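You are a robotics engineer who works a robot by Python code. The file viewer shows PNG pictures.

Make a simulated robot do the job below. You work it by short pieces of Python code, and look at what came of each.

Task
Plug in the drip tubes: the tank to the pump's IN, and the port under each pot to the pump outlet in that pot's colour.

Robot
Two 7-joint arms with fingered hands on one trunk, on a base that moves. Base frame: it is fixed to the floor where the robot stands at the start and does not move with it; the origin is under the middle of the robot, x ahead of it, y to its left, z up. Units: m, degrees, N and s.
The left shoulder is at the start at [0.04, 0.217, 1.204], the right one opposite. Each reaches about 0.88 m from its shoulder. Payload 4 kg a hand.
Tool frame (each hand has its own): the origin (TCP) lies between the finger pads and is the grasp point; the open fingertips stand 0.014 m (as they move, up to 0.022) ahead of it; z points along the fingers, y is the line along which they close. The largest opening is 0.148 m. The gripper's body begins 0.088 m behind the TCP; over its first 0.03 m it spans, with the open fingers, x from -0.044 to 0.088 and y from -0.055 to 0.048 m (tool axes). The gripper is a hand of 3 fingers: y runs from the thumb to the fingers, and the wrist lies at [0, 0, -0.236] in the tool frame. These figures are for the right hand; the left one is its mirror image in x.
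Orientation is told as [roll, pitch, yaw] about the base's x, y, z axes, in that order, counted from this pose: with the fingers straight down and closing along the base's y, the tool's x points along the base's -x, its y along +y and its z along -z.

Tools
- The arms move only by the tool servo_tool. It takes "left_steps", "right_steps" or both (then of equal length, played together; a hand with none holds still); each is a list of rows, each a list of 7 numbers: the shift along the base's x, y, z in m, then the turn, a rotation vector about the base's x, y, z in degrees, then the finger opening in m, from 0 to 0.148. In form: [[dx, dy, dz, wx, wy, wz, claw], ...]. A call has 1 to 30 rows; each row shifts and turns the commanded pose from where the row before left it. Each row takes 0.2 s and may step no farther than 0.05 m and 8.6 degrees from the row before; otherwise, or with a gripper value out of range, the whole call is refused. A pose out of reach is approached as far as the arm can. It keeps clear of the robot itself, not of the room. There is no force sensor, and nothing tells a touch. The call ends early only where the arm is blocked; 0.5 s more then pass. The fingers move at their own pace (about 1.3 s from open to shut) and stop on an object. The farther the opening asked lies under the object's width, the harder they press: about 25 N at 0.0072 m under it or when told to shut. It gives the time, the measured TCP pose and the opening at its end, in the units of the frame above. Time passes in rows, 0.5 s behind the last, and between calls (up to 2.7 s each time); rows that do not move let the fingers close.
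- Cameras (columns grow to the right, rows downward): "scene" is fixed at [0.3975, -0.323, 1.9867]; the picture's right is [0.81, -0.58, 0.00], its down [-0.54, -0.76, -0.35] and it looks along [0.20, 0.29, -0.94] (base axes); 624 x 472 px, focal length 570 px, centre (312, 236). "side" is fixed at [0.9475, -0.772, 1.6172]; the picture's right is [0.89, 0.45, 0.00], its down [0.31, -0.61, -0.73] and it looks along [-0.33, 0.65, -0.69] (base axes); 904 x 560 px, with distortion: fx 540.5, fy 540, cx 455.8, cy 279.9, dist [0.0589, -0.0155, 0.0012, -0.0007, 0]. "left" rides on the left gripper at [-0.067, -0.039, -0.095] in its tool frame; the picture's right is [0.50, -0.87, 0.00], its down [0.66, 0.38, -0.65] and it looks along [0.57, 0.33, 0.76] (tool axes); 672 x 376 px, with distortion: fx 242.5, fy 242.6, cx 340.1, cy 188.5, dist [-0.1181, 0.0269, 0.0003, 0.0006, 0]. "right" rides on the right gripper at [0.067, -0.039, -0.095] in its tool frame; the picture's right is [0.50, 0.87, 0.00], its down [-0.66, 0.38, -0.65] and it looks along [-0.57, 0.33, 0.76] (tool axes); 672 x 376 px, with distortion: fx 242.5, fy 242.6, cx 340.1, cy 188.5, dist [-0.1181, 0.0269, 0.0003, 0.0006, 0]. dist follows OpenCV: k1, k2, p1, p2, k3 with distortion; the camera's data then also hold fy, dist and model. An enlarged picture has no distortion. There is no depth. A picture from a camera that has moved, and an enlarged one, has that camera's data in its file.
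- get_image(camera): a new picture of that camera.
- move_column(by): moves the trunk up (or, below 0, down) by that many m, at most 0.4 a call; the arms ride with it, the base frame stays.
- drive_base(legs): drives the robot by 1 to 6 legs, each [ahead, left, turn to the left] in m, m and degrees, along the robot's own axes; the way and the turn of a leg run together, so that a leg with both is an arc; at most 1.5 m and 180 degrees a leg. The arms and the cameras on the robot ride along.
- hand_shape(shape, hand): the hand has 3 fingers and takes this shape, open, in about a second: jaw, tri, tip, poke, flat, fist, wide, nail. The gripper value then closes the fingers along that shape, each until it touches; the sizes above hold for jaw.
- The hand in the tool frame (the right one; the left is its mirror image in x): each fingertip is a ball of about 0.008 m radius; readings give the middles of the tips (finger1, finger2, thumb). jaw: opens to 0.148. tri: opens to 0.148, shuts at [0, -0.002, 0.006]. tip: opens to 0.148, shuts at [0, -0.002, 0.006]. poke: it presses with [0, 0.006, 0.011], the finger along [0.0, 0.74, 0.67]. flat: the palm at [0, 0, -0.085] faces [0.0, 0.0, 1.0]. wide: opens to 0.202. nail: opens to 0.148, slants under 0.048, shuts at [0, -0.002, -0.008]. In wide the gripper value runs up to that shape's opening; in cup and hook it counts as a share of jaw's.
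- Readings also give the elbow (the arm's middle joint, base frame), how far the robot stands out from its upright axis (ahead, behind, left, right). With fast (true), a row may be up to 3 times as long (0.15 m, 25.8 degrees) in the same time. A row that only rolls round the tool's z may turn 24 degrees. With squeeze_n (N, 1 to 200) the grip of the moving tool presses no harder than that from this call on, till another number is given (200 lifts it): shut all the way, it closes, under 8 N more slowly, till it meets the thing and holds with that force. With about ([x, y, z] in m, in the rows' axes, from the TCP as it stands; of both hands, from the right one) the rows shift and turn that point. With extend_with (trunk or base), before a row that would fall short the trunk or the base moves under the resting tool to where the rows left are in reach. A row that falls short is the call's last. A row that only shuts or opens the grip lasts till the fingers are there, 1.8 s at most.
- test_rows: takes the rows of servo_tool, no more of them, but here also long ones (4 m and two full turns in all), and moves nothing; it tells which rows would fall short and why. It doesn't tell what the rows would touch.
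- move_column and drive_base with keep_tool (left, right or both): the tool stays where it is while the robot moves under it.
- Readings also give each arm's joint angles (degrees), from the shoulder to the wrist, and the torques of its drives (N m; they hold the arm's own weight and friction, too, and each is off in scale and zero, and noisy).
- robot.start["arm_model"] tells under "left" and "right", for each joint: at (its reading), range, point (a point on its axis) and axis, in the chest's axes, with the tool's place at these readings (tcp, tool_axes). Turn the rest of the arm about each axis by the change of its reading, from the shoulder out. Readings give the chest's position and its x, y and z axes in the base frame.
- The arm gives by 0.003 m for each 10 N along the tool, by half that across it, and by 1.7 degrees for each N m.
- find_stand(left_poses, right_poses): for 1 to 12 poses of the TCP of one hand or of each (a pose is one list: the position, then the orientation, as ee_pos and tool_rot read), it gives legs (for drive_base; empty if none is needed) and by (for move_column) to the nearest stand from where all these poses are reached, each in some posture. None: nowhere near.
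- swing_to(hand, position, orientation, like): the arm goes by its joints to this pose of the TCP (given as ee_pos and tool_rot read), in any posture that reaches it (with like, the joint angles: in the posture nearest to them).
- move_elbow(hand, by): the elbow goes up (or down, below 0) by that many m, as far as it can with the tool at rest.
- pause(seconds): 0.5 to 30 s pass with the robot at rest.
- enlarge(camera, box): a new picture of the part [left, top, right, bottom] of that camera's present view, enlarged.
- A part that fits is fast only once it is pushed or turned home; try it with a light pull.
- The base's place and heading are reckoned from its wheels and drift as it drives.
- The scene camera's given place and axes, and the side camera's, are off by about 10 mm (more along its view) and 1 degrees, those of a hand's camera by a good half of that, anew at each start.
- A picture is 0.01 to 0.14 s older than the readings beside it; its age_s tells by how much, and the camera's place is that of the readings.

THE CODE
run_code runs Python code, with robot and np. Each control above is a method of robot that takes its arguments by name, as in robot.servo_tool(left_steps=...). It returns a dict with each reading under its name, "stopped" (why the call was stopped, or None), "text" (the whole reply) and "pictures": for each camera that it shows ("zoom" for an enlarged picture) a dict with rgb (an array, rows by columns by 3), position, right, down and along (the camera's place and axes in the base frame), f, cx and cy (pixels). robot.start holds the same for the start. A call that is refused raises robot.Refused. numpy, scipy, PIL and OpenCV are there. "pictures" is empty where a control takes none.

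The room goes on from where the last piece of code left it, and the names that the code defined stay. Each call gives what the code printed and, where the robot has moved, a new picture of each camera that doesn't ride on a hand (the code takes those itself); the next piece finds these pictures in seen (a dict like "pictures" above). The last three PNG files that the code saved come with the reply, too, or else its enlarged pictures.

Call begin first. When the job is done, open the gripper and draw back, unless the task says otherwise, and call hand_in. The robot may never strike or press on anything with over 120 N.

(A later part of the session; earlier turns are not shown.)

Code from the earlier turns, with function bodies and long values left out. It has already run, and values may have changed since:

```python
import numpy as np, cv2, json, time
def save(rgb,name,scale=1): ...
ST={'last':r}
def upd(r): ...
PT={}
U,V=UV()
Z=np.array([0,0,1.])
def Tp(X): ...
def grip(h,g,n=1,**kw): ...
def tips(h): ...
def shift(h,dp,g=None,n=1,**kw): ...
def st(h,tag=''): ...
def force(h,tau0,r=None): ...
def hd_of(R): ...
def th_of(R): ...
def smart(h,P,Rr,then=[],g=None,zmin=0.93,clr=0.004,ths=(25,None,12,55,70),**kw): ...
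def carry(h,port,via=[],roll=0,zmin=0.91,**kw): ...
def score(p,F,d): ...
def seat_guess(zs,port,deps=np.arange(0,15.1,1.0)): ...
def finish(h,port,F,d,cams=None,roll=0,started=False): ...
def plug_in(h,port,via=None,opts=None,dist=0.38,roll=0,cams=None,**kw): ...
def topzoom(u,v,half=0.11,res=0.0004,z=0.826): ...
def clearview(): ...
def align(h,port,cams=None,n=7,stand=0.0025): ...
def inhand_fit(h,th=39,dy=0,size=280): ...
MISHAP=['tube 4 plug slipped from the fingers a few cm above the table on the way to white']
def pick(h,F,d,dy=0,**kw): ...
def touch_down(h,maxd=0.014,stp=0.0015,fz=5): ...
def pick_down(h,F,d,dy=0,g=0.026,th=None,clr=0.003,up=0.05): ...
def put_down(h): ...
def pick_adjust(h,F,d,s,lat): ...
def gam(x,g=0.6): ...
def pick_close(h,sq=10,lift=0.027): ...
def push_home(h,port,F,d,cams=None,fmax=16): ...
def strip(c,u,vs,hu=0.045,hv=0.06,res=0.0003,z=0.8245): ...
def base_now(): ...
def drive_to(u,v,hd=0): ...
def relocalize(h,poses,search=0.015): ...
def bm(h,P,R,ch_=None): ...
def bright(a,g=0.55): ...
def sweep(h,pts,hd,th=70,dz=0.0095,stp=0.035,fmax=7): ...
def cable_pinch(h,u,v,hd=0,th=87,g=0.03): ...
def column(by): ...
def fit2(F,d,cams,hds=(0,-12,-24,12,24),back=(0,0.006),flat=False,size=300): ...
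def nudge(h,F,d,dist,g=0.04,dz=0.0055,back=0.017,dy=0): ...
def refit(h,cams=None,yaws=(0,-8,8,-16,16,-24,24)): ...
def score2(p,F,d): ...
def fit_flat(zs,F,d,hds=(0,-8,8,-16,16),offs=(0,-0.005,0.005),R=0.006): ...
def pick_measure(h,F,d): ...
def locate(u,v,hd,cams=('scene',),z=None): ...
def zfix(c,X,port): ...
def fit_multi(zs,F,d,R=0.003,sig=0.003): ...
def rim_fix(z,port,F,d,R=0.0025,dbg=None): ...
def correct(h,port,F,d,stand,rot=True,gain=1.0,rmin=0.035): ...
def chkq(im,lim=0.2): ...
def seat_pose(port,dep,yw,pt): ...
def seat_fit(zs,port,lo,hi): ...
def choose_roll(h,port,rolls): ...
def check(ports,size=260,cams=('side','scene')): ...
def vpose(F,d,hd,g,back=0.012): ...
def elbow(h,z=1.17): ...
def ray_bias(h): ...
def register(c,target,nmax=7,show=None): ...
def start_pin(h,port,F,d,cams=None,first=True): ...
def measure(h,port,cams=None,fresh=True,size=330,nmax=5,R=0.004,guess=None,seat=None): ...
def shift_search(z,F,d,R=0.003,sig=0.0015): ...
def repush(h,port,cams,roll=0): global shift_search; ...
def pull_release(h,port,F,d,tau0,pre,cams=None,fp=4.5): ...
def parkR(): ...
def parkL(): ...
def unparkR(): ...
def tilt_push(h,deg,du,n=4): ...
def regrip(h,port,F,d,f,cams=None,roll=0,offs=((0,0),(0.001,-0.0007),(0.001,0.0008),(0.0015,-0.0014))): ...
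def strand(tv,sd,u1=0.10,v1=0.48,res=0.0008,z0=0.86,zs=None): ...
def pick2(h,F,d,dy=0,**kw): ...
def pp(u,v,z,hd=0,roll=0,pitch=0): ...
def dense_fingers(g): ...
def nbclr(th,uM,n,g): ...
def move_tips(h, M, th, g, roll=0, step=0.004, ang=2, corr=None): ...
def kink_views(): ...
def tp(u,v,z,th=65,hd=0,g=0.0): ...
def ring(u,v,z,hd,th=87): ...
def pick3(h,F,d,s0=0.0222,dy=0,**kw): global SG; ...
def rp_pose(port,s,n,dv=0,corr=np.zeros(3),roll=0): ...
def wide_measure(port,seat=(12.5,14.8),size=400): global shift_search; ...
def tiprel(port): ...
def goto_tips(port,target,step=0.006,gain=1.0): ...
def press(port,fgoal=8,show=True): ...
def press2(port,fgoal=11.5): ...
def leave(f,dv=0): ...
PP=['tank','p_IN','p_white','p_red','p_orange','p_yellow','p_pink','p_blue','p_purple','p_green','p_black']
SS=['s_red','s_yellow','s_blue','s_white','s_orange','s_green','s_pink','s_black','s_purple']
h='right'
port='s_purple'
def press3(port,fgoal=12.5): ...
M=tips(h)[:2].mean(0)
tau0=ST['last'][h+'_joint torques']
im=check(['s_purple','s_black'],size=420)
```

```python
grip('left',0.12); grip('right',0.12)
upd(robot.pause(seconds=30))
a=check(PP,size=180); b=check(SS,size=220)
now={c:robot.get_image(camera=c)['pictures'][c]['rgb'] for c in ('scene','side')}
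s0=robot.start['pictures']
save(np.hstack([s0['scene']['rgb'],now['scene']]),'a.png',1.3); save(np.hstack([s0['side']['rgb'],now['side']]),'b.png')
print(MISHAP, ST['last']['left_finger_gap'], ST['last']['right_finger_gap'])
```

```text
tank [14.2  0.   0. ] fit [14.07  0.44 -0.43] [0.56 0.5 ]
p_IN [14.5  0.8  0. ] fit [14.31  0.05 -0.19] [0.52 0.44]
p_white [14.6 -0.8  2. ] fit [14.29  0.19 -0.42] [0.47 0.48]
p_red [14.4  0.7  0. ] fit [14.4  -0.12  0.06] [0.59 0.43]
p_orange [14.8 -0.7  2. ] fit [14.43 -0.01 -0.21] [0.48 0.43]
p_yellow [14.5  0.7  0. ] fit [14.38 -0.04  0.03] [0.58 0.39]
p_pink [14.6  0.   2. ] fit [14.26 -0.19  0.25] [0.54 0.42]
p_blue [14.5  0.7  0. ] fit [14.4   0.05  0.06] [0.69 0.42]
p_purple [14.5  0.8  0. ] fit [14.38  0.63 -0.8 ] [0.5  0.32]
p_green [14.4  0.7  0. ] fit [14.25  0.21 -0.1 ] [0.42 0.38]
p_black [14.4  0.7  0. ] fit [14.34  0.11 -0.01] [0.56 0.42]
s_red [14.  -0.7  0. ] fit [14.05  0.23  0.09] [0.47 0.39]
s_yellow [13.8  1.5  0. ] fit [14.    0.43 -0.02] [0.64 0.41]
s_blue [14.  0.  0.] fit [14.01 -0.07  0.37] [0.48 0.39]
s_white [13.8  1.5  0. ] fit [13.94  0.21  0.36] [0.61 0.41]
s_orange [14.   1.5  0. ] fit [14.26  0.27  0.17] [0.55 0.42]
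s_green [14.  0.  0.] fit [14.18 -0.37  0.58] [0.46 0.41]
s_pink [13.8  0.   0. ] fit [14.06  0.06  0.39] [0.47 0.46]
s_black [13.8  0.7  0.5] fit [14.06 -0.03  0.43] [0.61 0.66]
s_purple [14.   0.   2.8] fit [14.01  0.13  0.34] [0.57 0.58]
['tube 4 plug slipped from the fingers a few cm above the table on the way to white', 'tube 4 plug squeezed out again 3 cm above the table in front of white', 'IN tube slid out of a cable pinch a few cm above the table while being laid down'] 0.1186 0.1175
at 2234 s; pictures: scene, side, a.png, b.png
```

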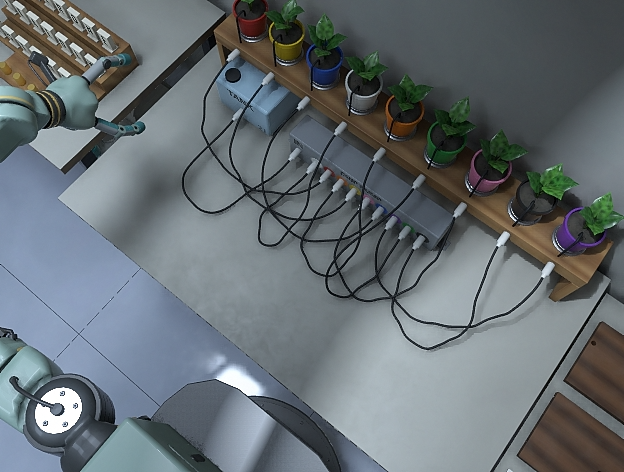

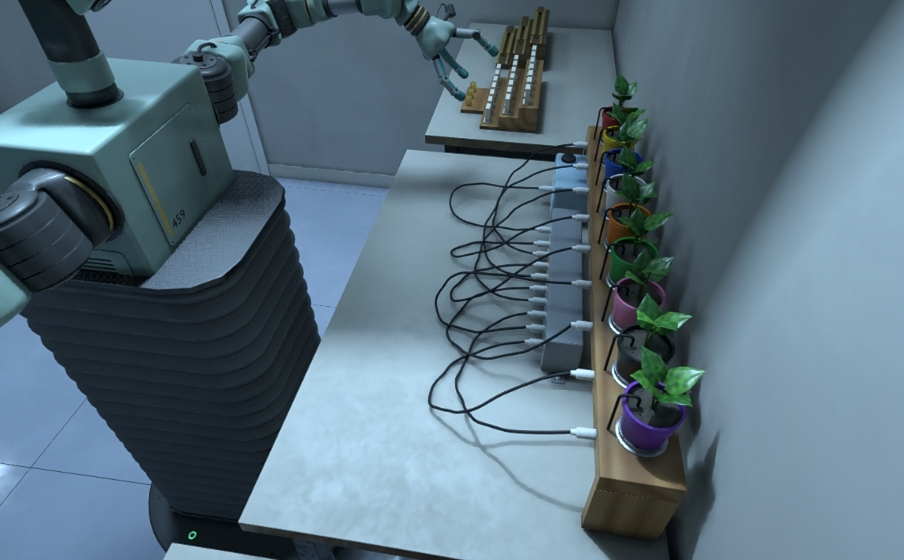

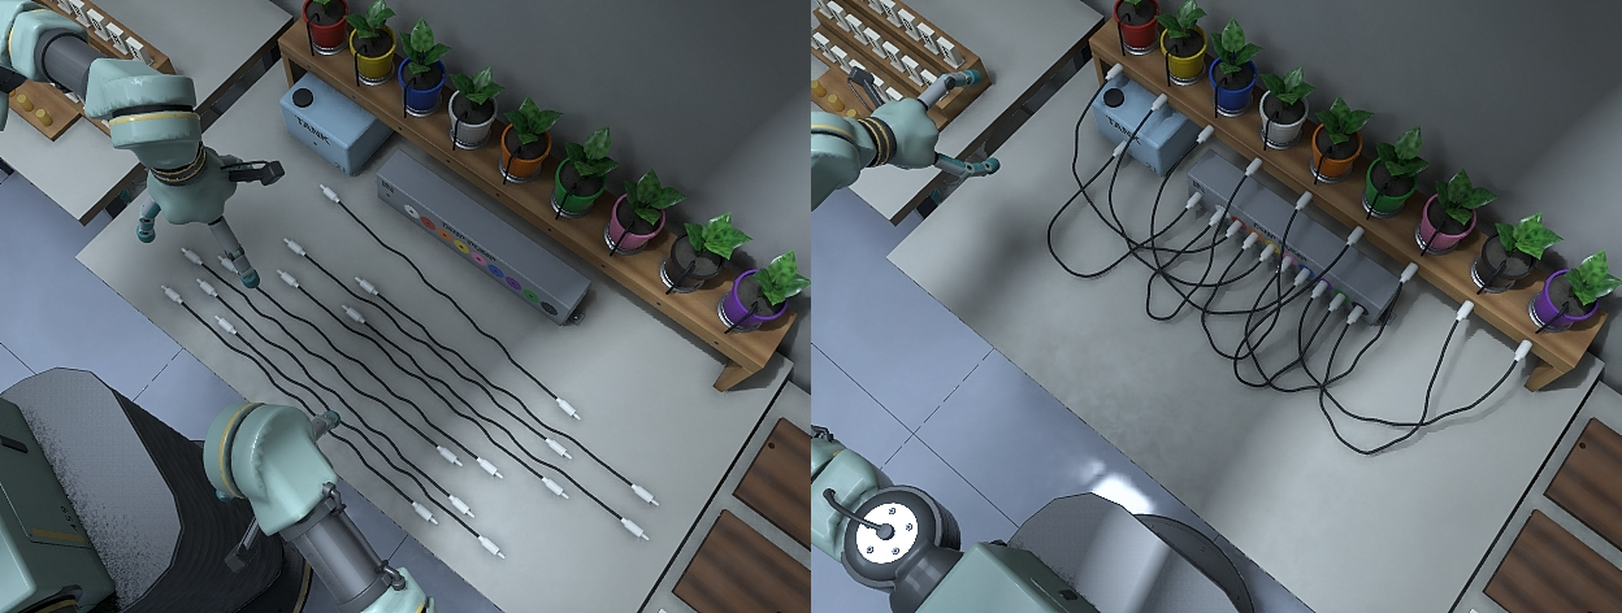

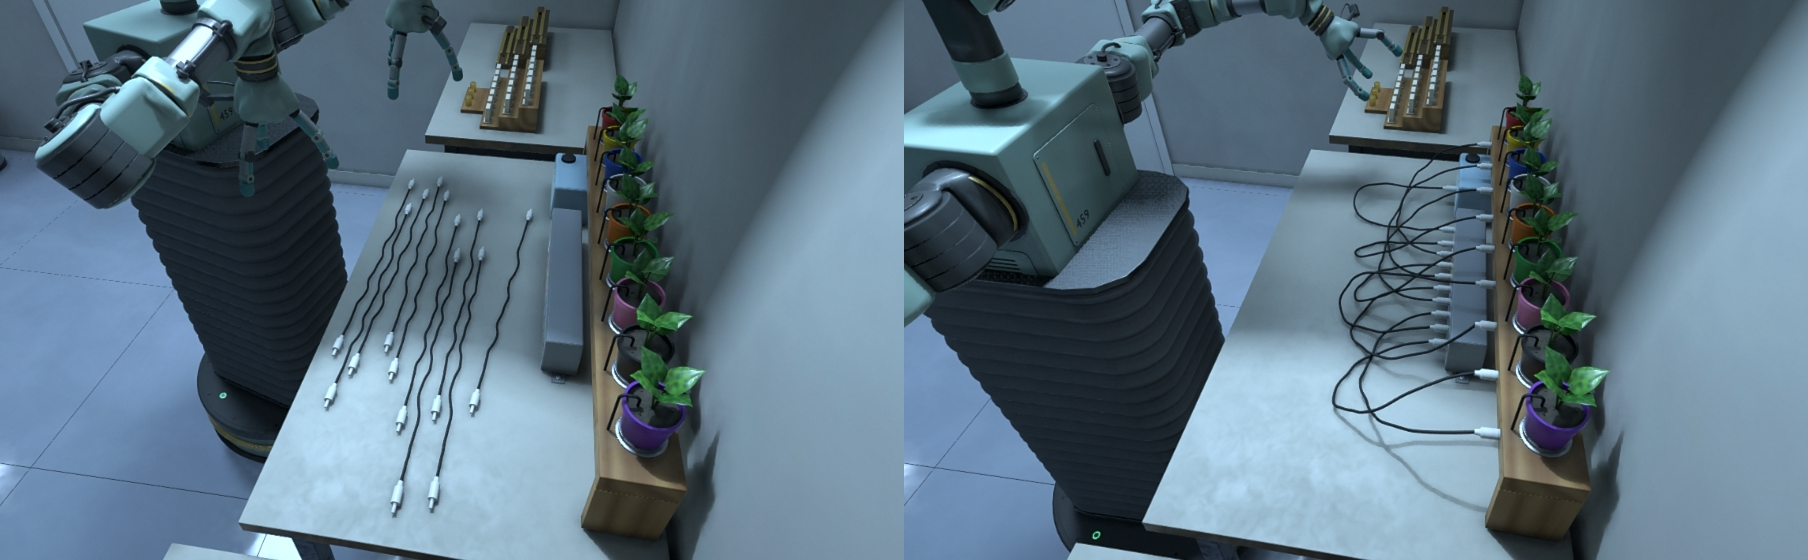

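Request:
hand_in()

```text
Handed in.
```

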